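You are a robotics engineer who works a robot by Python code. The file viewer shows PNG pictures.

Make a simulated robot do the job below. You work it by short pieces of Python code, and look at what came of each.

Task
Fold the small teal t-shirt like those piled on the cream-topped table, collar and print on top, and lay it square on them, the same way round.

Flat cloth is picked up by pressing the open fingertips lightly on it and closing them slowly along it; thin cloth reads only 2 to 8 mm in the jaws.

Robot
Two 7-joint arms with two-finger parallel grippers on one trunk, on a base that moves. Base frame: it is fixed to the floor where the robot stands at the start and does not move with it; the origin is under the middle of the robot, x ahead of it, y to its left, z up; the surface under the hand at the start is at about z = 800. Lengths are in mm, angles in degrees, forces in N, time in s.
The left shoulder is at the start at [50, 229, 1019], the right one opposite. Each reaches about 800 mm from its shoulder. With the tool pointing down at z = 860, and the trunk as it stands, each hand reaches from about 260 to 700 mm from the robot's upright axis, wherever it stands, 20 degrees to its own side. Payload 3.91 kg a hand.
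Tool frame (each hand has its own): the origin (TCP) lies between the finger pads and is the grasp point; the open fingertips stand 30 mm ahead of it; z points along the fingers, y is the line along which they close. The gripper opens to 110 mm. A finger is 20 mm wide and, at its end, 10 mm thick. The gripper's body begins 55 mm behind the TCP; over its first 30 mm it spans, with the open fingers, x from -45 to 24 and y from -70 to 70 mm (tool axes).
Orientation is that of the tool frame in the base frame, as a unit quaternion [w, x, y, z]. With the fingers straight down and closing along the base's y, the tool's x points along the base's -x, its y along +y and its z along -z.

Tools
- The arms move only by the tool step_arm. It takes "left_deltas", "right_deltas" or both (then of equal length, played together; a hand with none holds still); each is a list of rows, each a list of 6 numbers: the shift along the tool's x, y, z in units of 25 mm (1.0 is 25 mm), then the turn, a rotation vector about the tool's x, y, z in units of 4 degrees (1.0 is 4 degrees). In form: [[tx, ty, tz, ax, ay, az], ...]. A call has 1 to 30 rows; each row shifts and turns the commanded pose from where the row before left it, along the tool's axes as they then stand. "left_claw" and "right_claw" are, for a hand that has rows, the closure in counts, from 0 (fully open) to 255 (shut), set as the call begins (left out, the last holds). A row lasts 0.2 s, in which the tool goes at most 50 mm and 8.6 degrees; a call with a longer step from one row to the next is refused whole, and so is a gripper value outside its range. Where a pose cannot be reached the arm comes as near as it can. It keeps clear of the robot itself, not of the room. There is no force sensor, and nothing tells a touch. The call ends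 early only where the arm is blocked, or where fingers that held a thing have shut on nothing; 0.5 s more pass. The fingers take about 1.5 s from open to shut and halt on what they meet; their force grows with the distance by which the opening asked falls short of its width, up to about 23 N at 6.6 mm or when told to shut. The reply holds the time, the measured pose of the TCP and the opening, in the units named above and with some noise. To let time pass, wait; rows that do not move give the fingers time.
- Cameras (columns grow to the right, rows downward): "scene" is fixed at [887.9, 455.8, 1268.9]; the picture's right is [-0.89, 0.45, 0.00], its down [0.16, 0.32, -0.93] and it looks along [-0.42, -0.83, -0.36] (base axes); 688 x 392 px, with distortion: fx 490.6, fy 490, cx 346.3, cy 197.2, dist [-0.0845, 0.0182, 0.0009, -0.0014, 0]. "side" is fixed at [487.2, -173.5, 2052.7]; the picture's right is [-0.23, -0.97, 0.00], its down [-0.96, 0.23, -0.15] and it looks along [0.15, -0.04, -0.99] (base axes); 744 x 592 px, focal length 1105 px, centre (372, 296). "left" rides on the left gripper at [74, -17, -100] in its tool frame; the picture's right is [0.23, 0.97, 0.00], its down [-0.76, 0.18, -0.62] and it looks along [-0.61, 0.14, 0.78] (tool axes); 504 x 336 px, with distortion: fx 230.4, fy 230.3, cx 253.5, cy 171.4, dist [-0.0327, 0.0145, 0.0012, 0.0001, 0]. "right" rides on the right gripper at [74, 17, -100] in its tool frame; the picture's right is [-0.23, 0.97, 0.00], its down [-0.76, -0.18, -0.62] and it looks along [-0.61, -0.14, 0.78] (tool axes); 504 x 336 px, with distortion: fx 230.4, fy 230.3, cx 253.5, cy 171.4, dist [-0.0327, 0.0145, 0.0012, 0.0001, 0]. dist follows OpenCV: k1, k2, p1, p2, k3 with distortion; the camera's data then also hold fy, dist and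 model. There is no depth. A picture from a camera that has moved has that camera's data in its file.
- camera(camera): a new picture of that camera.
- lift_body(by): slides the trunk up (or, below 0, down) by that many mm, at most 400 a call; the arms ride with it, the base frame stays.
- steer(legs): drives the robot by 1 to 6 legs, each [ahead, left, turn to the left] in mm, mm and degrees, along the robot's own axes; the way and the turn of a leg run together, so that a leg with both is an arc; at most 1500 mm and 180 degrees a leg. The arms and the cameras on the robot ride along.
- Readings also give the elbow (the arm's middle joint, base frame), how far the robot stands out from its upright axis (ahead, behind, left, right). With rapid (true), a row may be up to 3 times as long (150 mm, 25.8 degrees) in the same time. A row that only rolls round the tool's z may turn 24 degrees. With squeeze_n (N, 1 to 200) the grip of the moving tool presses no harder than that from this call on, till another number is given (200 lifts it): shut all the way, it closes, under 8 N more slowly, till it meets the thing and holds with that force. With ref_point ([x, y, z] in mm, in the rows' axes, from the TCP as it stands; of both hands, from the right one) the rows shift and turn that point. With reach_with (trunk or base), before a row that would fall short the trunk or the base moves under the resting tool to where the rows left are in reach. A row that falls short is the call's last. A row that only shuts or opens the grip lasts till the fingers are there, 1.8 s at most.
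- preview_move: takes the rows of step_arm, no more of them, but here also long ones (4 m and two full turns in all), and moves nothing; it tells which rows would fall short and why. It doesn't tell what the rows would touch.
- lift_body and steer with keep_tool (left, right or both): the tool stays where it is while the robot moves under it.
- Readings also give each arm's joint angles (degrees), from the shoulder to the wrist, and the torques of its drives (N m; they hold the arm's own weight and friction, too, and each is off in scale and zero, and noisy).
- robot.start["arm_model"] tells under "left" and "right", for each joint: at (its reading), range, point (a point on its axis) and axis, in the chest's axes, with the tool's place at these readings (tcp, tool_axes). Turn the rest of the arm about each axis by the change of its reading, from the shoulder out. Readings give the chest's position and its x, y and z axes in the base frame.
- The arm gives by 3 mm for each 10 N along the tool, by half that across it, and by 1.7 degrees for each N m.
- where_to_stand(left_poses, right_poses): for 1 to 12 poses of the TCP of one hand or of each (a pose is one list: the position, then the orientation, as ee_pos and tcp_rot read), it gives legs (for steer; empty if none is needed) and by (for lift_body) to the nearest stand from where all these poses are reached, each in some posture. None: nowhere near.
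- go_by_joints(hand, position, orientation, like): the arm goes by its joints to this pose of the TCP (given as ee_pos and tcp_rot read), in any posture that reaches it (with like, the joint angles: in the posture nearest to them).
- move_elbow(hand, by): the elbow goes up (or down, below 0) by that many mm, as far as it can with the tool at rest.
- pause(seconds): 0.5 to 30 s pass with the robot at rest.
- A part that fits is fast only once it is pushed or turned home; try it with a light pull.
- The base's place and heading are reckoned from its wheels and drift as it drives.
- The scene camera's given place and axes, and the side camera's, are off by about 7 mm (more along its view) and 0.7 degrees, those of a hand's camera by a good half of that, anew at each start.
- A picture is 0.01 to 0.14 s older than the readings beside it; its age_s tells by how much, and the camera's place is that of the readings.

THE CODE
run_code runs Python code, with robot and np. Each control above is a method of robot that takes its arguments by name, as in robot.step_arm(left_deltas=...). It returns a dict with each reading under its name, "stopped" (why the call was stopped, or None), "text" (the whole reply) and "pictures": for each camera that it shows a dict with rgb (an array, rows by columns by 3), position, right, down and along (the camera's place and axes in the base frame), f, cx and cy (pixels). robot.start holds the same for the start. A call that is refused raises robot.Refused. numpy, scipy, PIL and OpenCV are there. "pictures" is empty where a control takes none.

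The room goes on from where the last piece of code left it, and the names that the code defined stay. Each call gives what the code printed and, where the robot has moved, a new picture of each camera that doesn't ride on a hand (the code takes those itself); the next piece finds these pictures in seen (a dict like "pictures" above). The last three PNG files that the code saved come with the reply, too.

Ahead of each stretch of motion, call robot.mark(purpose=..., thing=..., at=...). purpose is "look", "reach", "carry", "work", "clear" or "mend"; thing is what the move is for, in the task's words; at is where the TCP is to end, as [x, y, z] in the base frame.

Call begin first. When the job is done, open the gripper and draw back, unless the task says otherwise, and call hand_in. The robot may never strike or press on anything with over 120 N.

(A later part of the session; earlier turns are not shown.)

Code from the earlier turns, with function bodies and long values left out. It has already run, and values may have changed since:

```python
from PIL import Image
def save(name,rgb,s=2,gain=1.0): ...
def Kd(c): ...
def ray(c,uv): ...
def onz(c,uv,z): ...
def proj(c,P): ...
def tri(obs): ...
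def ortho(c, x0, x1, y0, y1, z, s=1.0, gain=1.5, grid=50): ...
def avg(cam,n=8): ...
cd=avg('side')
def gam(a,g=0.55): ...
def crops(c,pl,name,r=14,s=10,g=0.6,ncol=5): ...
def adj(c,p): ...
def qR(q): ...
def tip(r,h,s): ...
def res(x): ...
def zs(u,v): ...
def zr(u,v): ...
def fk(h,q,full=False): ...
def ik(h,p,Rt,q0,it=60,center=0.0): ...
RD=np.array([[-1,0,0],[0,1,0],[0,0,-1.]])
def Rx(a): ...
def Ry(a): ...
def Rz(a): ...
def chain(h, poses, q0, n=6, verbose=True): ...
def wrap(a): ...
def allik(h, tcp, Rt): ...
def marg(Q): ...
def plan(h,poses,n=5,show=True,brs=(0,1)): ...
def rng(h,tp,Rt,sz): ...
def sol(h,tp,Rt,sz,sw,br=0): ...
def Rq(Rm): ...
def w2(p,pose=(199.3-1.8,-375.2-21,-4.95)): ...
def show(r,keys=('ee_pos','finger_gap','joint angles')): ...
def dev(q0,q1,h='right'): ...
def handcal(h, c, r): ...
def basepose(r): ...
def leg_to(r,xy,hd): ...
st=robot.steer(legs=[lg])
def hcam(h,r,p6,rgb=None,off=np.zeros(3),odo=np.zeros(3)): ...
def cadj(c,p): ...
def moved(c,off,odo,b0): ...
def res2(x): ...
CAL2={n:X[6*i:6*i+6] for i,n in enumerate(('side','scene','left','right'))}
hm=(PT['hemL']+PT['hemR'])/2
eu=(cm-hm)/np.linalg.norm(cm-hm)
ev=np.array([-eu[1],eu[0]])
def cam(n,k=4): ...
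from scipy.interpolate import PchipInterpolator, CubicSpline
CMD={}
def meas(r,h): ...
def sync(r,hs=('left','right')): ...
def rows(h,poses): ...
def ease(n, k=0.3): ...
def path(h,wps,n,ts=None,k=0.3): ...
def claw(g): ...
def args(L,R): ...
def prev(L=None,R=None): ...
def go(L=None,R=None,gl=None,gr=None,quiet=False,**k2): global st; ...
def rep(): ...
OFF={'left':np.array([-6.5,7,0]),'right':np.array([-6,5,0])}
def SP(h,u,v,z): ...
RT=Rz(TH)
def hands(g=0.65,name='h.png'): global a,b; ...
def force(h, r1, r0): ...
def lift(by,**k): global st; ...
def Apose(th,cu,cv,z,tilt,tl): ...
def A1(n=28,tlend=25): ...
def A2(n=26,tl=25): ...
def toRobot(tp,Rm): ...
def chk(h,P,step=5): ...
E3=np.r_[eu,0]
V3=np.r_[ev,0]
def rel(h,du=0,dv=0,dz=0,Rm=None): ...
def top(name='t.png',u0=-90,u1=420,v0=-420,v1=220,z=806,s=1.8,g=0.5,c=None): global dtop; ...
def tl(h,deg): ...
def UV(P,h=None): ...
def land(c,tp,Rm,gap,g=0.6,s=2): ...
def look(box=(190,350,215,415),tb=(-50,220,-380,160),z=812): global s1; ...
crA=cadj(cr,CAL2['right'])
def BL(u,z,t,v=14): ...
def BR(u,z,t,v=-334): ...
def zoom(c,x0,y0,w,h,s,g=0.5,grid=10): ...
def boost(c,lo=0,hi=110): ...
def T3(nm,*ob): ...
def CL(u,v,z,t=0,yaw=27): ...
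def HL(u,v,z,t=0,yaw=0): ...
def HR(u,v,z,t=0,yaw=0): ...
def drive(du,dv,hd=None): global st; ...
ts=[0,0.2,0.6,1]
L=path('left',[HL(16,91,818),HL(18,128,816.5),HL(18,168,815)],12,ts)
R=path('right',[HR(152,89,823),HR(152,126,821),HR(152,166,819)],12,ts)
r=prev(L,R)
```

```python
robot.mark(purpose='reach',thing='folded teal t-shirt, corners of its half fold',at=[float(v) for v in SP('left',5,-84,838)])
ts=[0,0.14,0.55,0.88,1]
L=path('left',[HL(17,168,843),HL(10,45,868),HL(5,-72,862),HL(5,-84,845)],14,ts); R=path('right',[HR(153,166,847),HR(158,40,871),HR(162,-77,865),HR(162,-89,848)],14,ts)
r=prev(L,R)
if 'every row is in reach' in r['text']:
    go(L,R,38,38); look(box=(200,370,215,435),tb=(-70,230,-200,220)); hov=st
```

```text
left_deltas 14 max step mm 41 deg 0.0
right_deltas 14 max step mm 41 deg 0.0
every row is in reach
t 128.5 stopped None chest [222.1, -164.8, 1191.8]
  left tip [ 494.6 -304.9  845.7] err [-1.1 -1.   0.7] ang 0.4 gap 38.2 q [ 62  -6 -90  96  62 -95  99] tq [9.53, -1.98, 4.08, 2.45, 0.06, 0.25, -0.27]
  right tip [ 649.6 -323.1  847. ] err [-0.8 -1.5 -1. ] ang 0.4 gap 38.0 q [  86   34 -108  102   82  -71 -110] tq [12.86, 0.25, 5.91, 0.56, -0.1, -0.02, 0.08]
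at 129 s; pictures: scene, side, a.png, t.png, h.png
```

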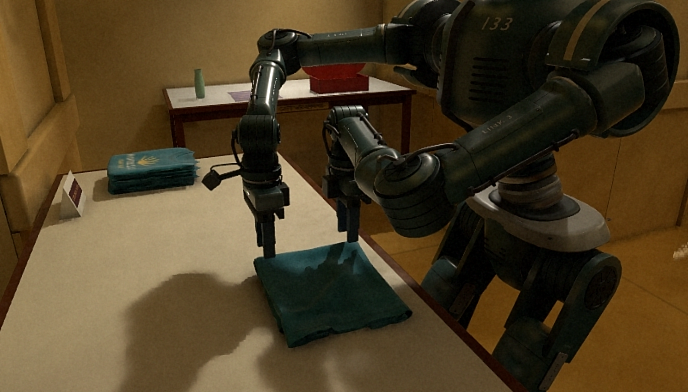

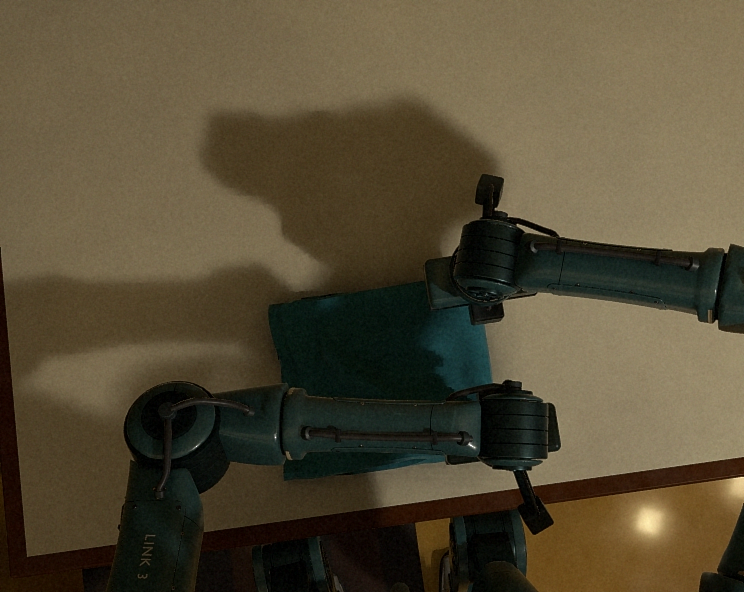

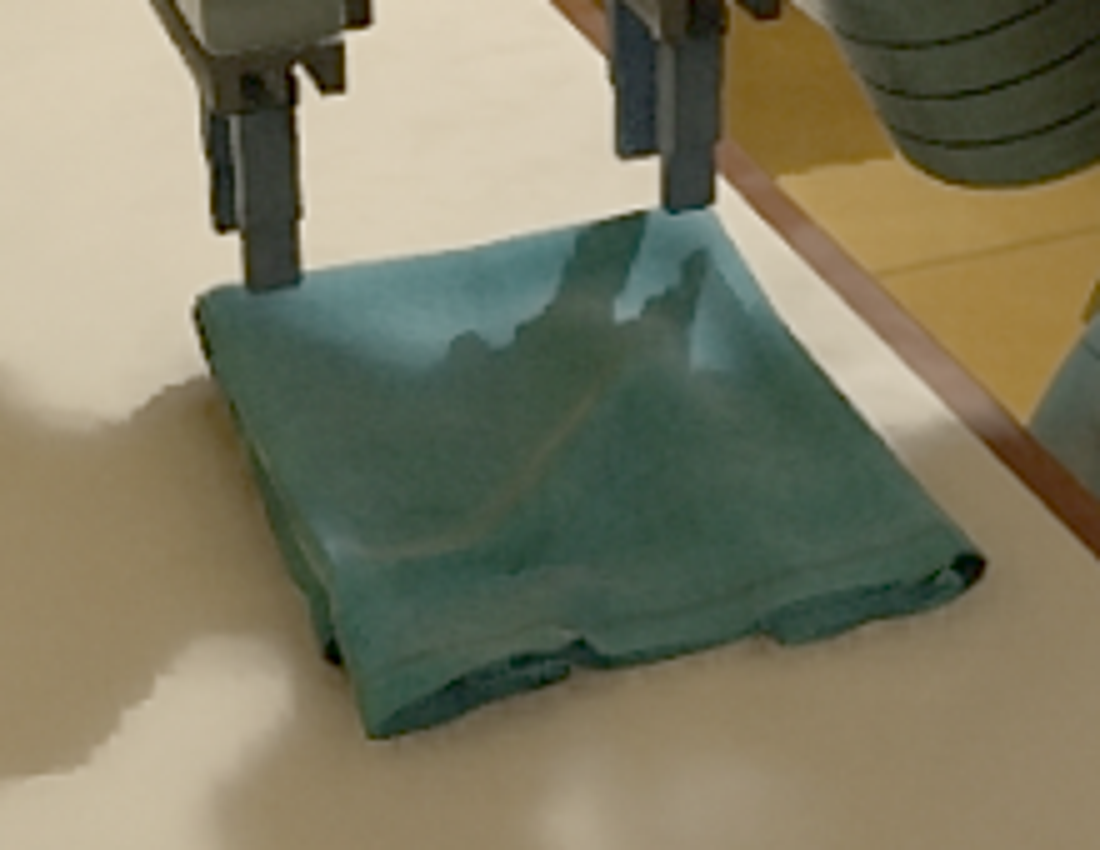

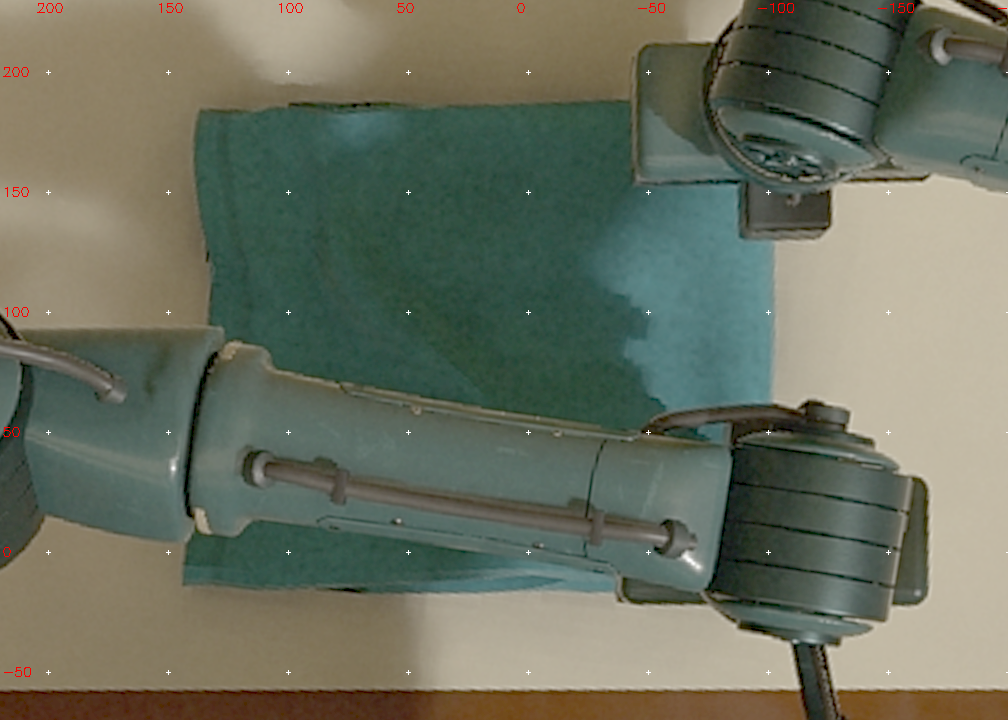

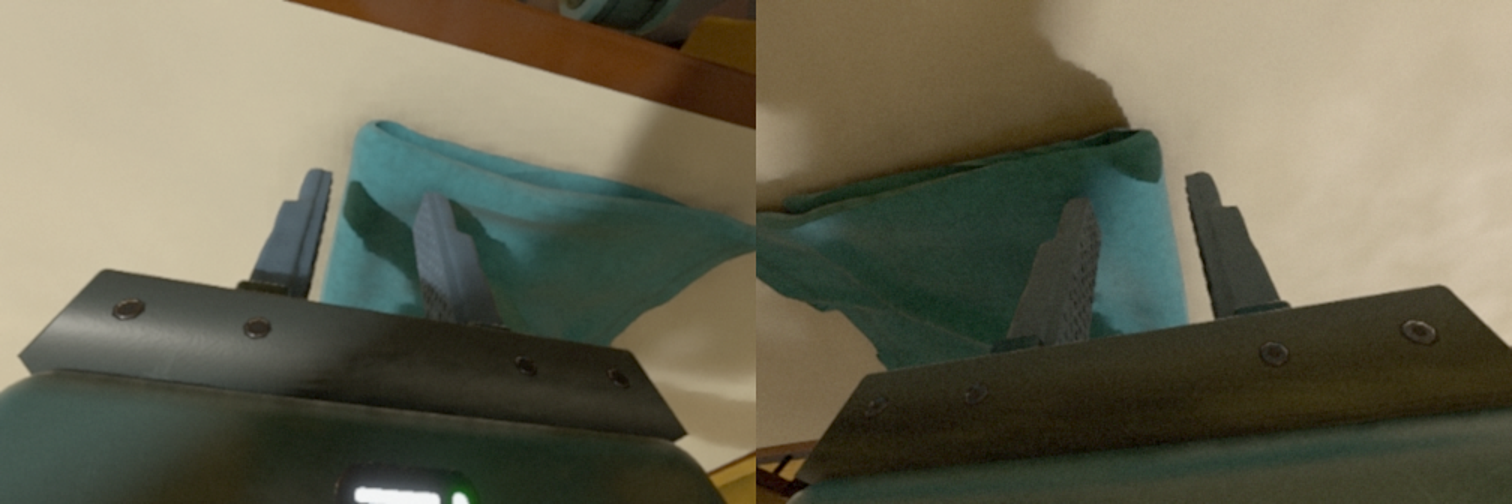

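```python
a=cam('left',8); b=cam('right',8); s1=cam('scene',12)
Image.fromarray(np.hstack([zoom(boost(a,0,170),215,65,110,90,6,0.9),zoom(boost(b,0,120),180,70,110,90,6,0.8)])).save('a.png')
Image.fromarray(zoom(boost(s1,0,150),240,235,130,70,9,0.7)).save('b.png')
for z in (805,815,825):
    print(z,'L edge',UV(onz(a,[(236,92),(229,135),(216,198)],z),'left').round().tolist(),'R edge',UV(onz(b,[(270,98),(277,145),(286,205)],z),'right').round().tolist())
```

```text
805 L edge [[-7.0, -98.0], [30.0, -98.0], [108.0, -99.0]] R edge [[168.0, -105.0], [128.0, -103.0], [55.0, -99.0]]
815 L edge [[-11.0, -98.0], [25.0, -98.0], [98.0, -99.0]] R edge [[172.0, -105.0], [134.0, -103.0], [65.0, -100.0]]
825 L edge [[-15.0, -98.0], [19.0, -98.0], [87.0, -99.0]] R edge [[176.0, -105.0], [140.0, -103.0], [76.0, -100.0]]
at 129 s; pictures: a.png, b.png
```

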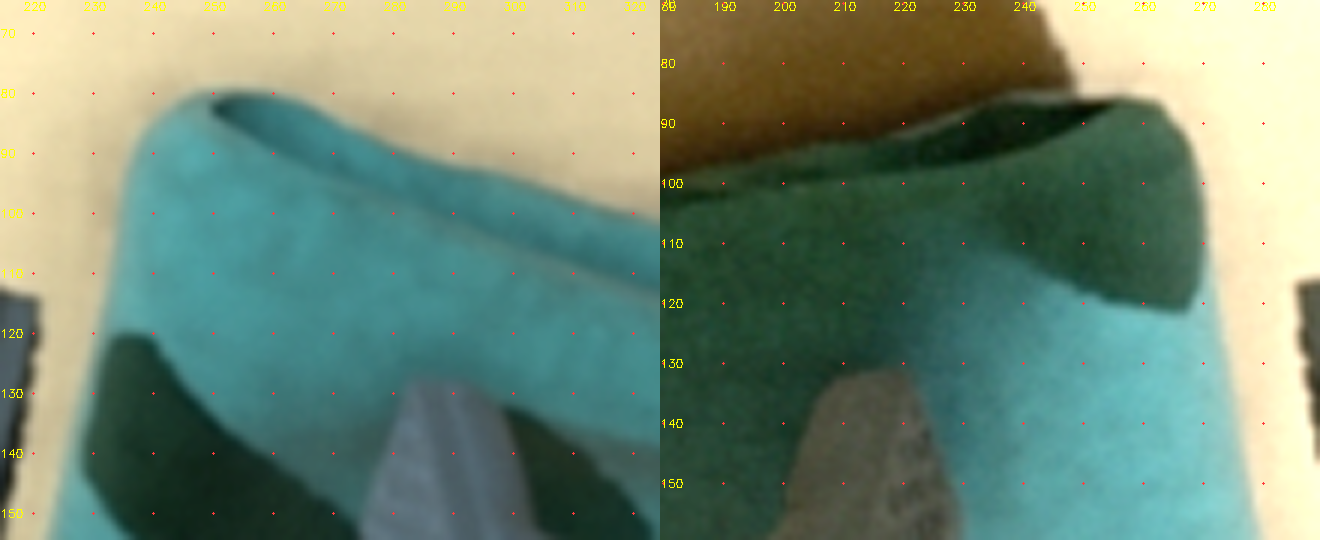

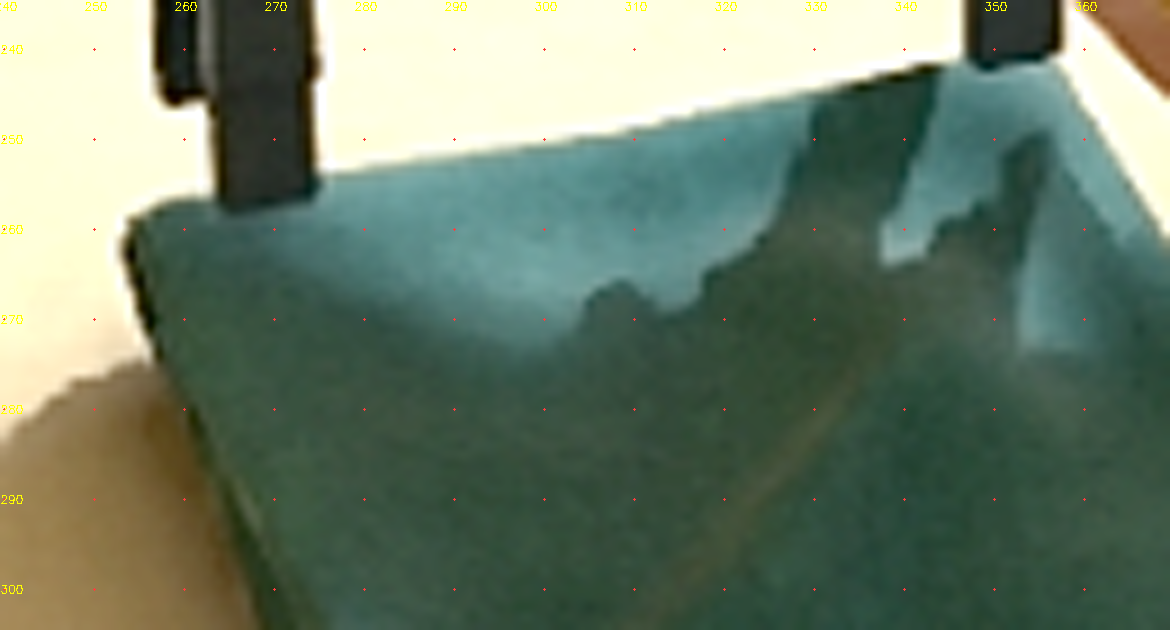

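```python
def onv(c,uv,v):
    r_=ray(c,uv); o_=c['position']; t=(v-(o_[:2]-hm)@ev)/(r_[:,:2]@ev); P=o_+r_*t[:,None]; return np.c_[UV(P),P[:,2]]
def onu(c,uv,u,h=None):
    r_=ray(c,uv); o_=c['position']-(OFF[h] if h else 0); t=(u-(o_[:2]-hm)@eu)/(r_[:,:2]@eu); P=o_+r_*t[:,None]; return np.c_[UV(P),P[:,2]]
print(onv(s1,[(258,257),(280,253.2),(310,249),(340,242),(356,241.5)],-95).round())
print('left side profile',onu(a,[(250,80),(262,80.5),(280,89),(250,83),(262,91),(280,98),(300,105)],-19,'left').round())
print('right side profile',onu(b,[(252,85.5),(238,84.5),(215,93),(252,89),(235,97),(215,99)],186,'right').round())
```

```text
[[176. -95. 830.]
 [134. -95. 829.]
 [ 75. -95. 826.]
 [ 14. -95. 829.]
 [-20. -95. 824.]]
left side profile [[-19. -90. 808.]
 [-19. -81. 802.]
 [-19. -68. 812.]
 [-19. -90. 814.]
 [-19. -82. 825.]
 [-19. -70. 831.]
 [-19. -57. 835.]]
right side profile [[186. -95. 824.]
 [186. -86. 815.]
 [186. -71. 821.]
 [186. -95. 831.]
 [186. -85. 838.]
 [186. -72. 833.]]
at 129 s; pictures: none, as the robot has not moved
```

```python
robot.mark(purpose='work',thing='folded teal t-shirt: grip its half fold',at=[float(v) for v in SP('left',5,-79,841)])
L=path('left',[HL(5,-80,836),HL(5,-79,811)],7); R=path('right',[HR(162,-89,839),HR(162,-89,814.5)],7)
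go(L,R,44,35); look(box=(200,370,215,435),tb=(-70,230,-200,220))
```

```text
t 130.4 stopped None chest [222.0, -164.7, 1191.8]
  left tip [ 495.  -299.5  811.4] err [-1.1 -0.6  0.4] ang 0.4 gap 44.2 q [ 59  -5 -93  94  59 -92  98] tq [9.55, -2.32, 4.07, 2.7, 0.21, 0.13, -0.26]
  right tip [ 649.6 -322.8  814.5] err [-0.7 -1.2  0. ] ang 0.4 gap 35.1 q [  82   33 -109   99   80  -68 -110] tq [11.51, 0.44, 5.21, 0.39, -0.03, -0.06, 0.02]
at 130 s; pictures: scene, side, a.png, t.png, h.png
```

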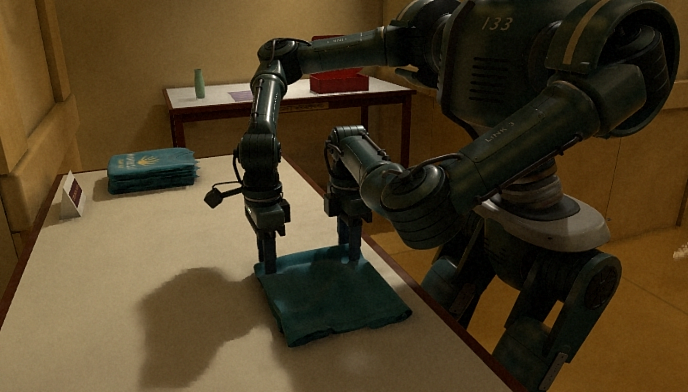

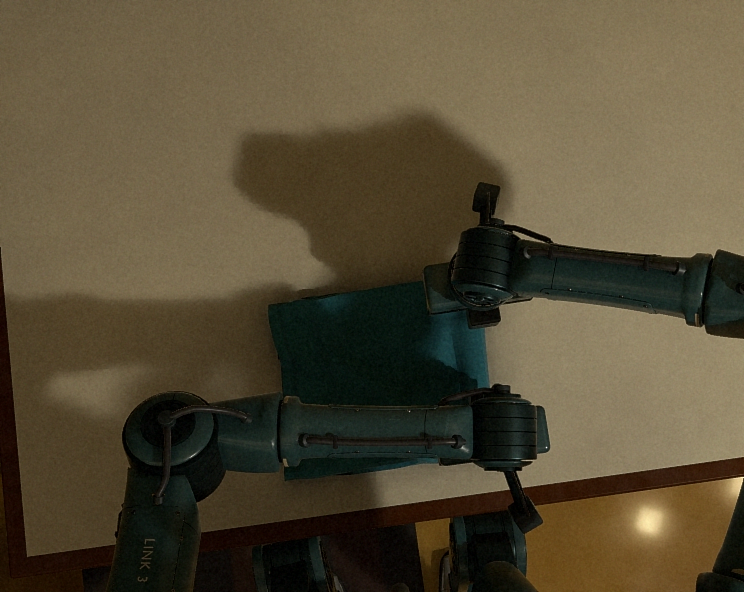

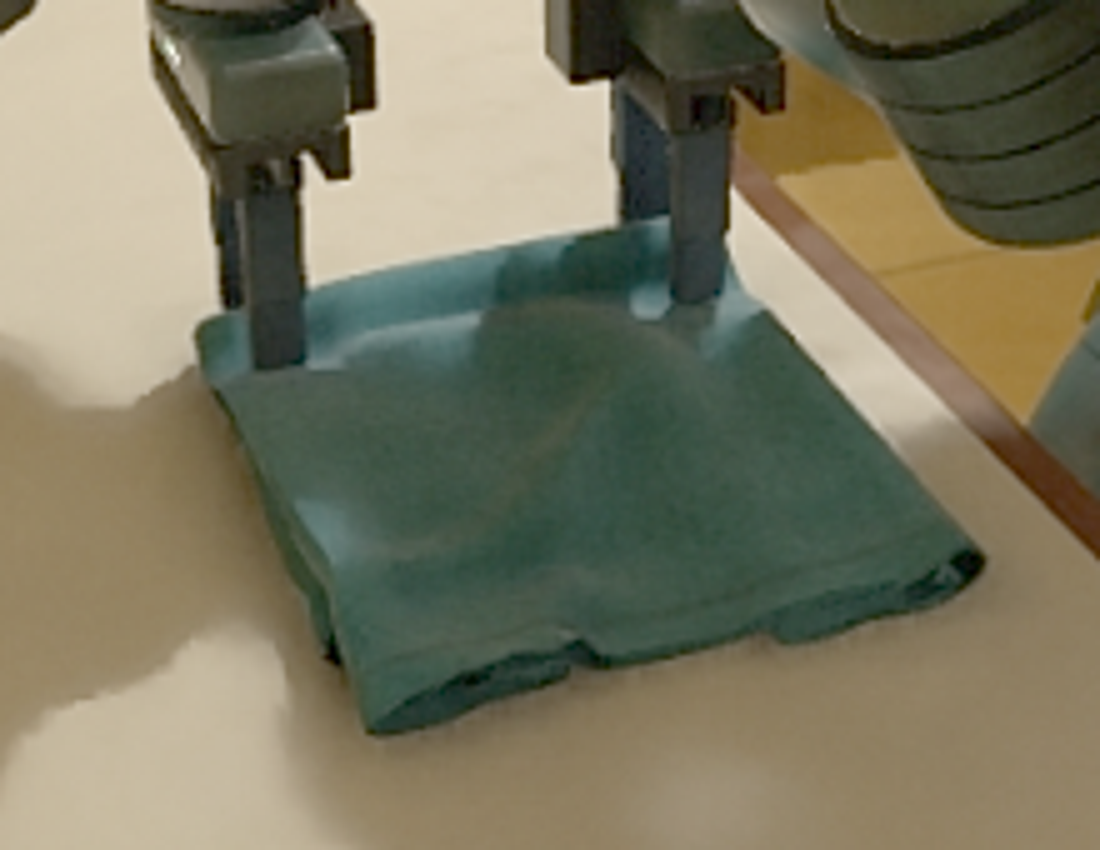

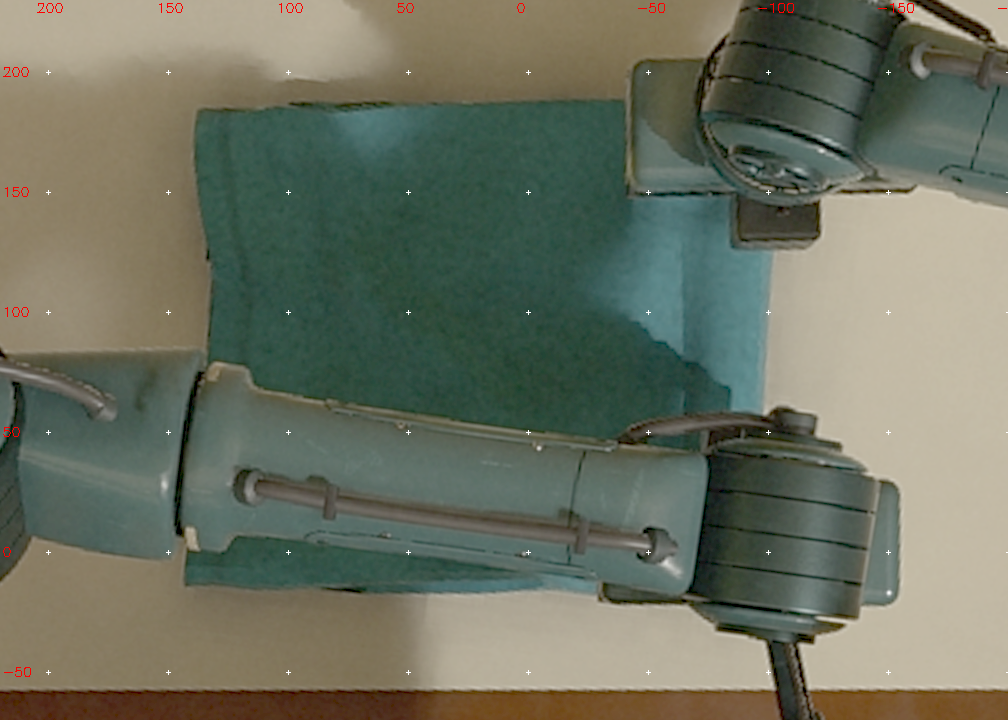

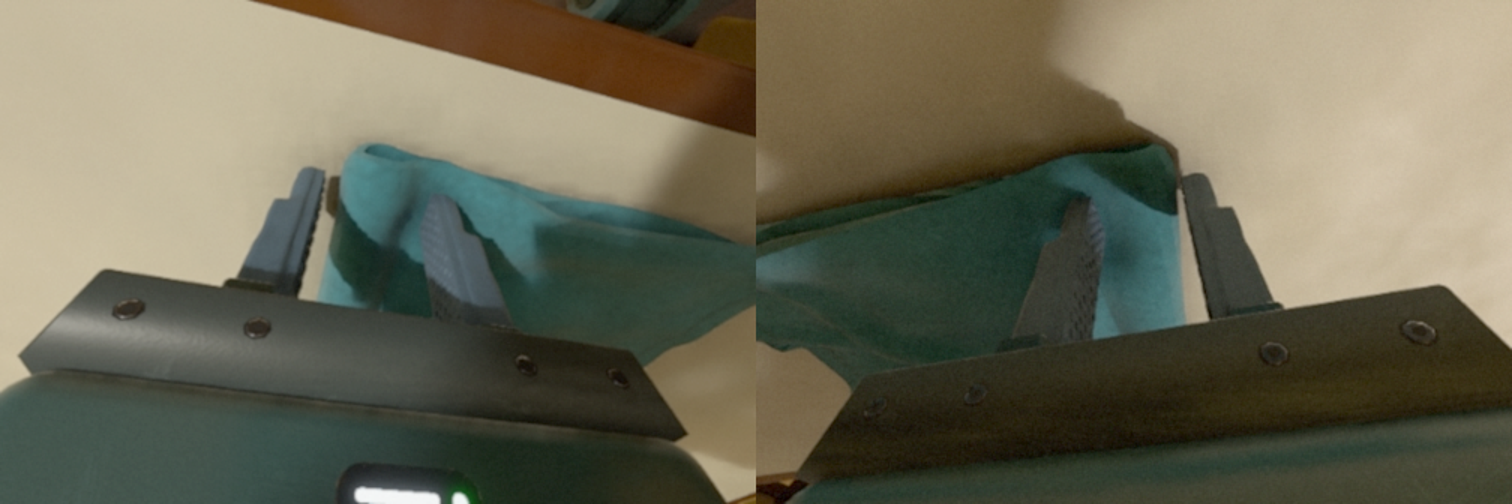

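```python
go([HL(5,-79,809)]*2,[HR(162,-89,812.5)]*2,quiet=True)
go([CMD['left']]*4,[CMD['right']]*4,0,0,squeeze_n=7.5); look(box=(200,370,215,435),tb=(-70,230,-200,220))
```

```text
t 134.8 stopped None chest [221.7, -164.6, 1191.8]
  left tip [ 494.9 -300.1  810.2] err [-1.2 -1.3  1.2] ang 0.4 gap 10.4 q [ 59  -5 -93  94  59 -92  98] tq [9.05, -1.97, 3.67, 2.72, 0.2, 0.09, -0.26]
  right tip [ 649.6 -322.1  812.9] err [-0.7 -0.5  0.4] ang 0.4 gap 11.7 q [  82   33 -109   98   80  -68 -110] tq [11.48, 1.11, 4.42, 0.3, -0.28, -0.05, 0.06]
at 145 s; pictures: scene, side, a.png, t.png, h.png
```

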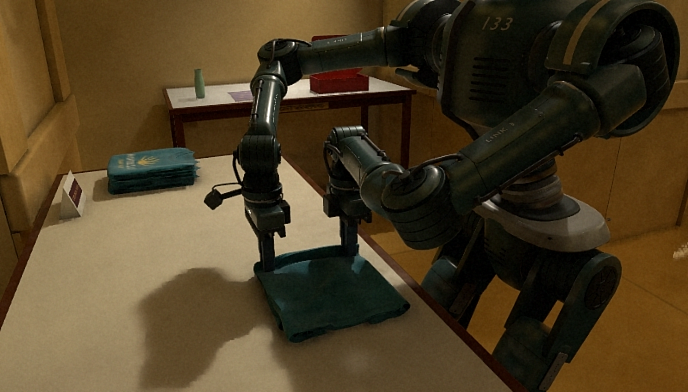

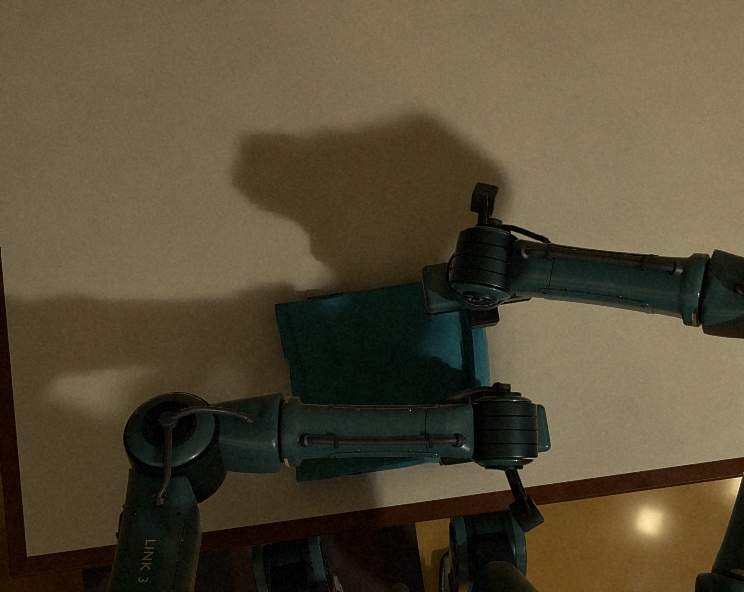

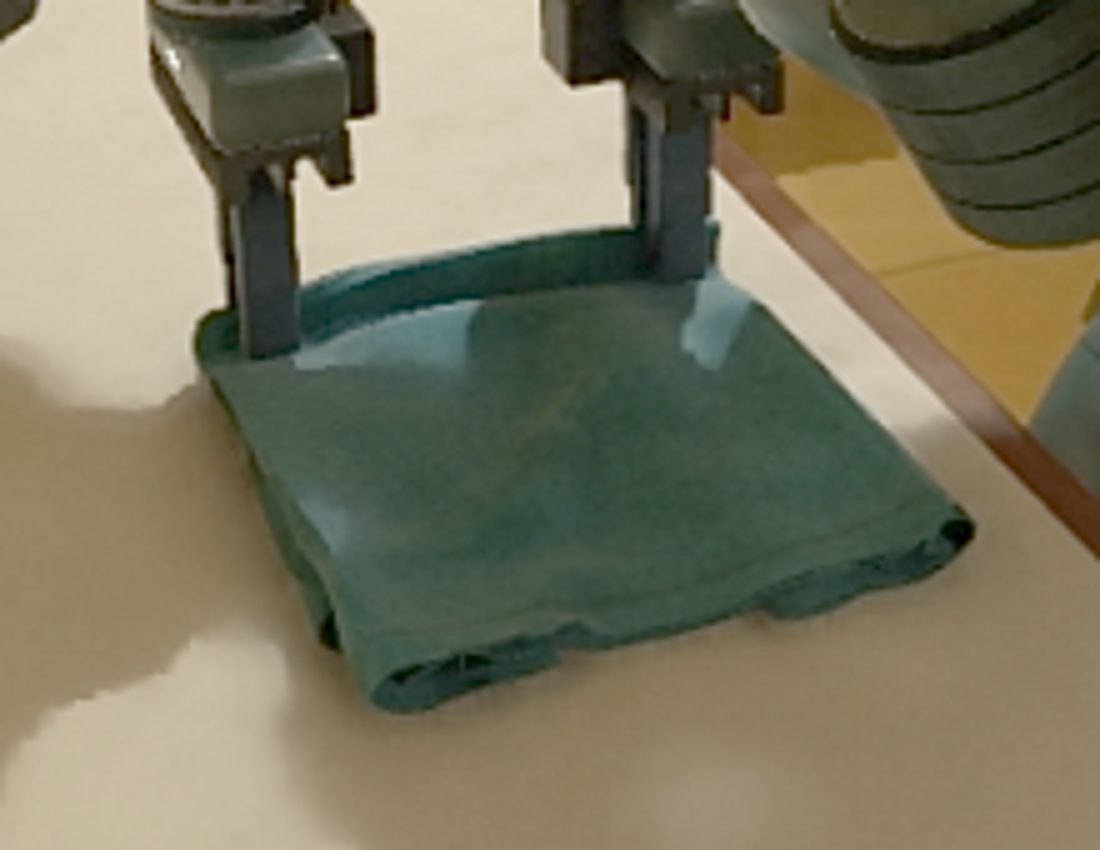

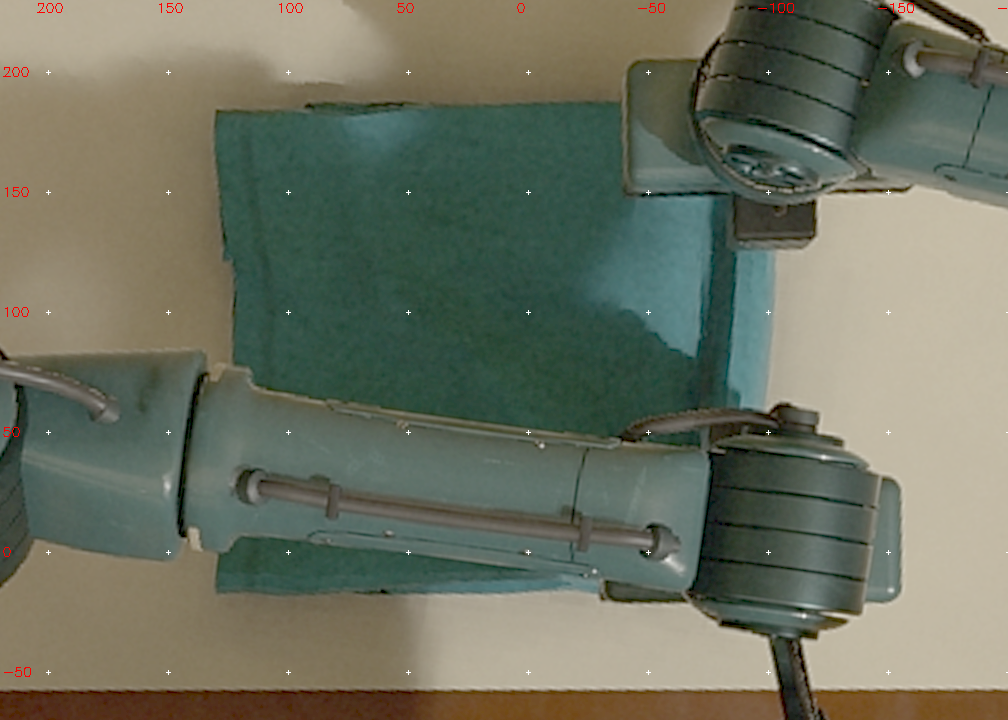

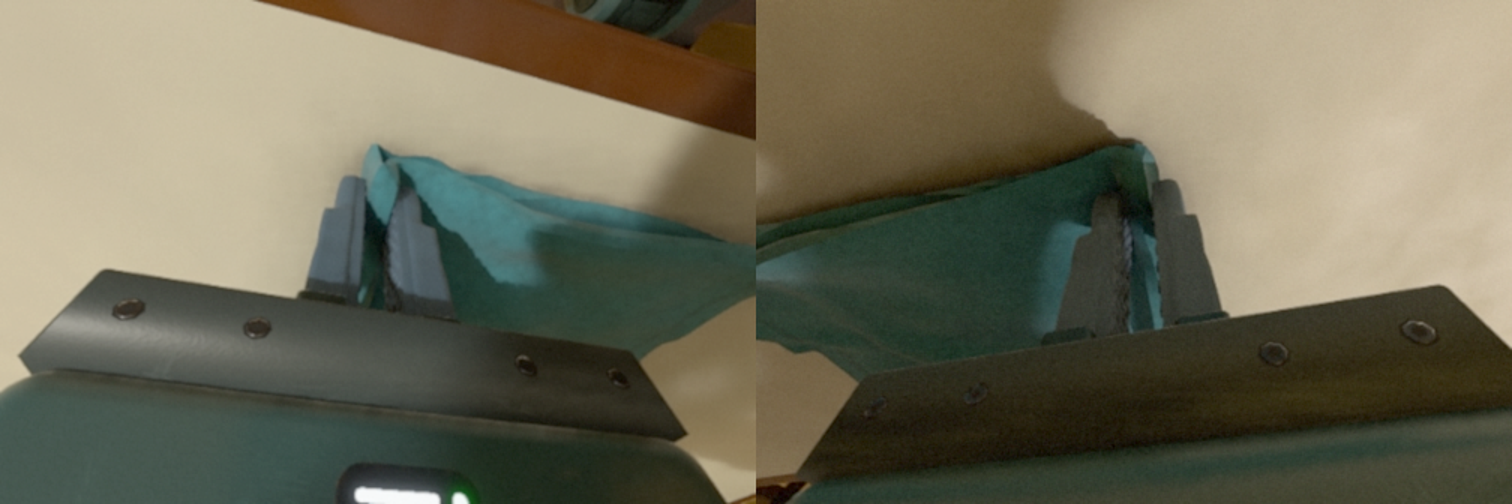

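```python
cdA=adj(cd,CAL2['side'])
print('right leg foot',UV(onz(crA,[(96,55),(103,60),(97,63)],0)).round().tolist())
print('axis now',UV(basepose(st)[:2]).round().tolist())
for z in (450,520): print('knees z',z,UV(onz(cdA,[(450,517),(522,509),(254,546),(326,537)],z)).round().tolist())
print('feet (axis at -284,-190)',UV(onz(cdA,[(563,545),(585,528),(611,540),(424,565),(445,552),(466,562)],60)).round().tolist())
print('hips',UV(onz(cdA,[(607,545),(690,535),(440,570),(500,562)],560)).round().tolist())
# reach at the pile for a few stands
def reach_test(au,av,hd,sz,tilt,ut,zt):
    out=[]
    for h,vv,yw in (('left',-731+78,270),('right',-731-79,90)):
        M=Rz(-hd); tp=M@np.array([ut-au,vv-av,zt]); Rm=M@Ry(-tilt)@Rz(yw)@RD
        out.append(rng(h,tp,Rm,sz))
    return ' | '.join(out)
for au,av,hd in ((-282,-590,-8),(-282,-590,-12),(-315,-731,0),(-305,-731,0)):
    for sz in (1050,1120):
        print(au,av,hd,sz,'\n  ',reach_test(au,av,hd,sz,38,437,875),'\n  ',reach_test(au,av,hd,sz,50,475,878))
```

```text
right leg foot [[-44.0, -857.0], [-17.0, -835.0], [-9.0, -873.0]]
axis now [[-284.0, 32.0]]
knees z 450 [[-95.0, -56.0], [-98.0, -159.0], [-98.0, 226.0], [-99.0, 123.0]]
knees z 520 [[-92.0, -51.0], [-95.0, -150.0], [-94.0, 218.0], [-96.0, 120.0]]
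feet (axis at -284,-190) [[-189.0, -271.0], [-165.0, -315.0], [-192.0, -357.0], [-190.0, -23.0], [-173.0, -63.0], [-195.0, -97.0]]
hips [[-154.0, -249.0], [-156.0, -361.0], [-156.0, -26.0], [-157.0, -106.0]]
-282 -590 -8 1050 
   d576 b0:(4, 148) m24 b1:(48, 148) m24 | d566 b0:(-24, 140) m39 b1:(-24, 140) m39 
   d581 b0:(4, 144) m23 b1:(4, 144) m20 | d572 b0:(-24, 140) m38 b1:(32, 140) m38
-282 -590 -8 1120 
   d581 b0:(0, 144) m23 b1:(48, 144) m23 | d571 b0:(-24, 140) m38 b1:(28, 140) m38 
   d589 b0:(0, 140) m21 b1:(0, 124) m17 | d580 b0:(-28, 140) m36 b1:(36, 140) m36
-282 -590 -12 1050 
   d560 b0:(-4, 144) m32 b1:(-4, 144) m24 | d582 b0:(-16, 144) m31 b1:(28, 144) m31 
   d565 b0:(-8, 144) m31 b1:(-8, 116) m17 | d588 b0:(-20, 144) m29 b1:(32, 144) m29
-282 -590 -12 1120 
   d565 b0:(-8, 144) m31 b1:(-8, 144) m22 | d587 b0:(-20, 140) m29 b1:(28, 140) m29 
   d573 b0:(-8, 140) m30 b1:(-8, 104) m13 | d596 b0:(-24, 140) m26 b1:(32, 140) m26
-315 -731 0 1050 
   d586 b0:(-12, 144) m28 b1:(36, 144) m28 | d586 b0:(-12, 144) m28 b1:(36, 144) m28 
   d592 b0:(-16, 144) m26 b1:(-16, 144) m26 | d592 b0:(-16, 144) m26 b1:(-16, 144) m26
-315 -731 0 1120 
   d591 b0:(-16, 140) m27 b1:(-16, 140) m27 | d590 b0:(-16, 140) m27 b1:(-16, 140) m27 
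   d600 b0:(-20, 140) m23 b1:(-20, 140) m23 | d599 b0:(-20, 140) m23 b1:(-20, 140) m23
-305 -731 0 1050 
   d577 b0:(-12, 144) m31 b1:(36, 144) m31 | d576 b0:(-12, 144) m31 b1:(36, 144) m31 
   d582 b0:(-12, 144) m29 b1:(-12, 144) m29 | d582 b0:(-12, 144) m29 b1:(-12, 144) m29
-305 -731 0 1120 
   d581 b0:(-12, 140) m29 b1:(40, 140) m29 | d581 b0:(-12, 140) m30 b1:(40, 140) m30 
   d590 b0:(-16, 140) m27 b1:(-16, 140) m27 | d590 b0:(-16, 140) m27 b1:(-16, 140) m27
at 145 s; pictures: none, as the robot has not moved
```

```python
robot.mark(purpose='carry',thing='folded teal t-shirt onto the pile',at=[float(v) for v in SP('left',420,-653,900)])
SPD=157.
def Dp(cu,cv,z,yaw,tilt,skew=0.):
    # yaw 0: hands one behind the other; yaw -90: side by side. tilt: fingers lean away from the print side
    d=np.array([np.cos(np.radians(yaw+skew)),np.sin(np.radians(yaw+skew))])*SPD/2
    B=RT@Rz(yaw)@Rx(tilt)
    return (SP('left',cu-d[0],cv-d[1],z),B@RD),(SP('right',cu+d[0],cv+d[1],z+3),B@Rz(180)@RD)
def Dpath(W,n,k=0.3,ts=None):
    W=np.array(W,float)
    if ts is None:
        ts=np.r_[0,np.cumsum(np.linalg.norm(np.diff(W[:,:4]*[1,1,1,2],axis=0),axis=1))]; ts/=ts[-1]
    f=PchipInterpolator(ts,W); P=[Dp(*f(min(1,s))) for s in ease(n,k)]
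    return [p[0] for p in P],[p[1] for p in P]
L,R=Dpath([(83.5,-84,809.5,0,0,-3.6),(85,-72,860,0,0,-2.5),(95,-25,970,0,0,0),(115,5,1075,0,0,0)],17)
L=[CMD['left']]*2+L; R=[CMD['right']]*2+R
r=prev(L,R)
if 'every row is in reach' in r['text']:
    go(L,R,0,0,squeeze_n=200); look(box=(90,350,195,435),tb=(-70,230,-200,220))
```

```text
left_deltas 19 max step mm 23 deg 0.0
right_deltas 19 max step mm 23 deg 0.0
every row is in reach
t 150.0 stopped None chest [222.2, -164.8, 1192.3]
  left tip [ 533.6 -217.2 1074.6] err [-1.   0.6 -0.4] ang 0.3 gap 7.8 q [ 99  10 -79 109 103 -99 100] tq [11.38, 1.95, 4.86, -1.13, 0.31, 0.1, -0.25]
  right tip [ 687.6 -231.  1076.6] err [-2.2 -0.4 -1.4] ang 0.4 gap 8.3 q [ 106   18  -92   86  105  -94 -111] tq [13.9, 0.59, 6.04, -1.54, -0.18, 0.09, 0.05]
at 151 s; pictures: scene, side, a.png, t.png, h.png
```

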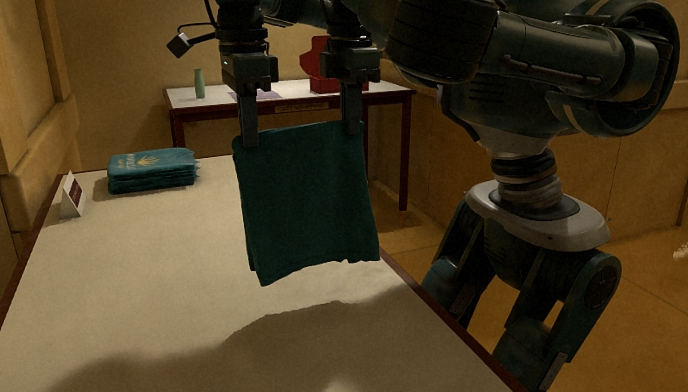

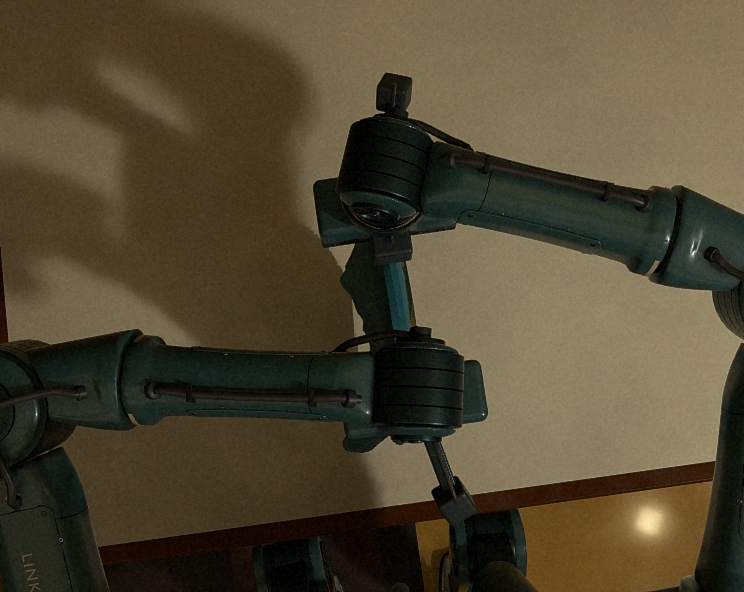

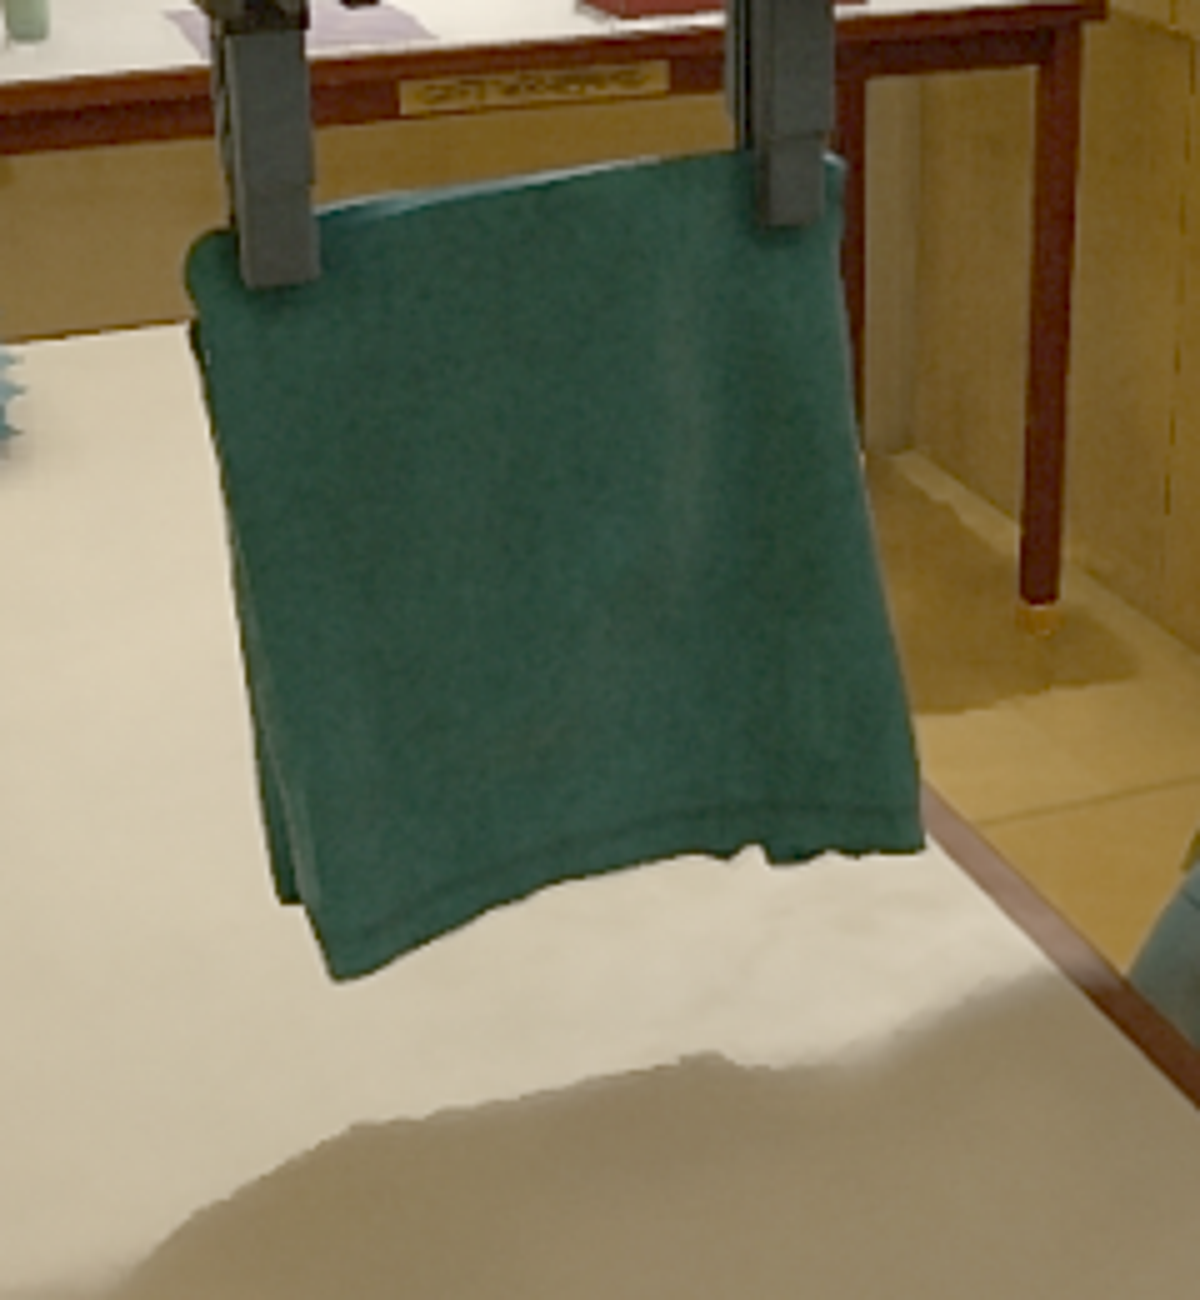

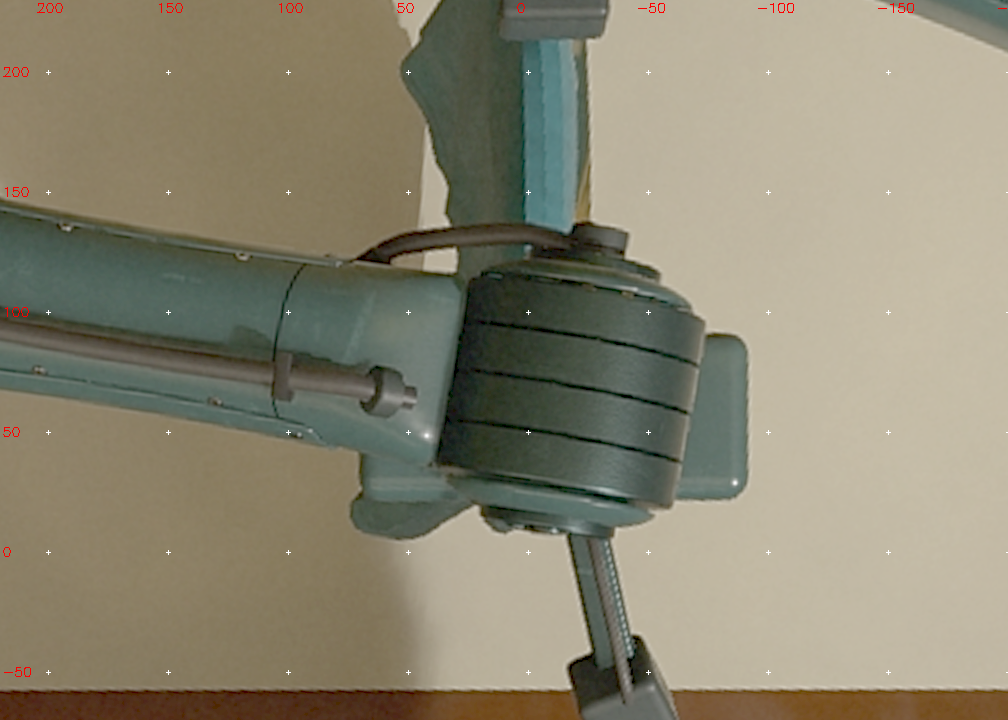

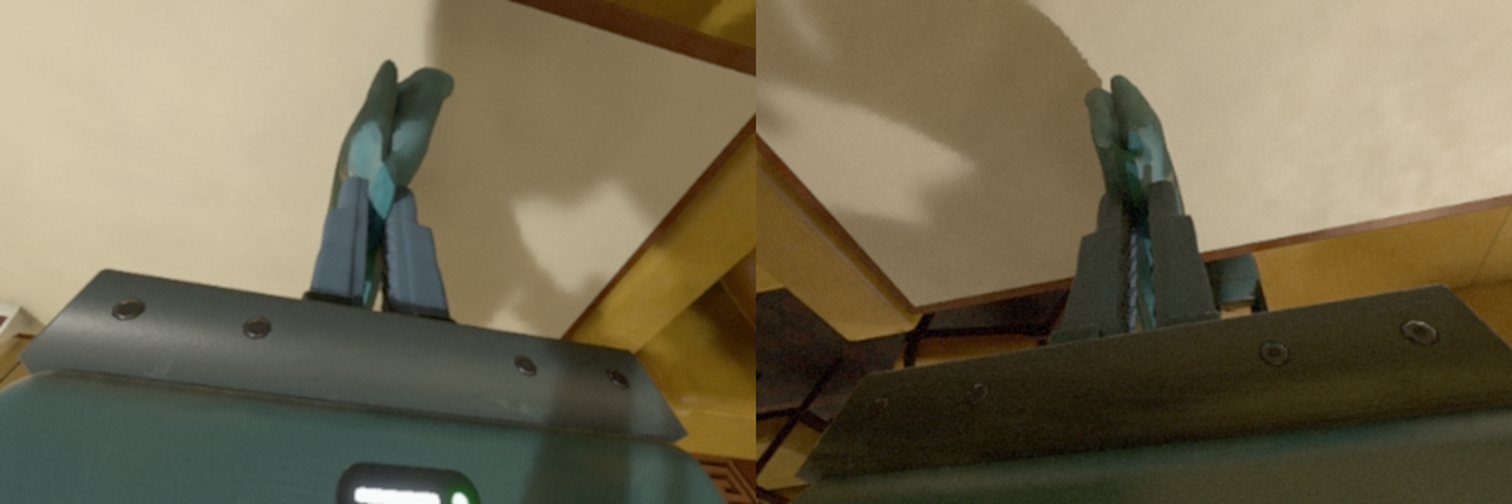

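```python
L,R=Dpath([(115,5,1075,0,0,0),(160,20,1115,-40,4,0),(205,32,1160,-90,15,0)],20,0.35)
print(L[-1][1][:,2],UV(L[-1][0],'left'),UV(R[-1][0],'right'))
r=prev(L,R)
if 'every row is in reach' in r['text']:
    go(L,R); look(box=(40,300,150,390),tb=(50,350,-150,220))
```

```text
[ 0.3 -0.  -1. ] [[205.  110.5]] [[205.  -46.5]]
left_deltas 20 max step mm 16 deg 6.9
right_deltas 20 max step mm 9 deg 6.9
every row is in reach
t 155.0 stopped None chest [222.0, -164.9, 1193.0]
  left tip [ 711.1 -126.5 1159.1] err [-0.3  0.6 -0.9] ang 0.4 gap 7.3 q [110  25 -83  94  95 -98 -22] tq [12.54, 1.06, 5.02, -2.0, -0.03, 0.18, -0.33]
  right tip [ 695.2 -283.3 1161.8] err [-1.6 -0.4 -1.2] ang 0.2 gap 7.3 q [121  28 -97  96 104 -90 -22] tq [12.05, 0.15, 5.64, -2.85, -0.26, -0.08, 0.11]
at 165 s; pictures: scene, side, a.png, t.png, h.png
```

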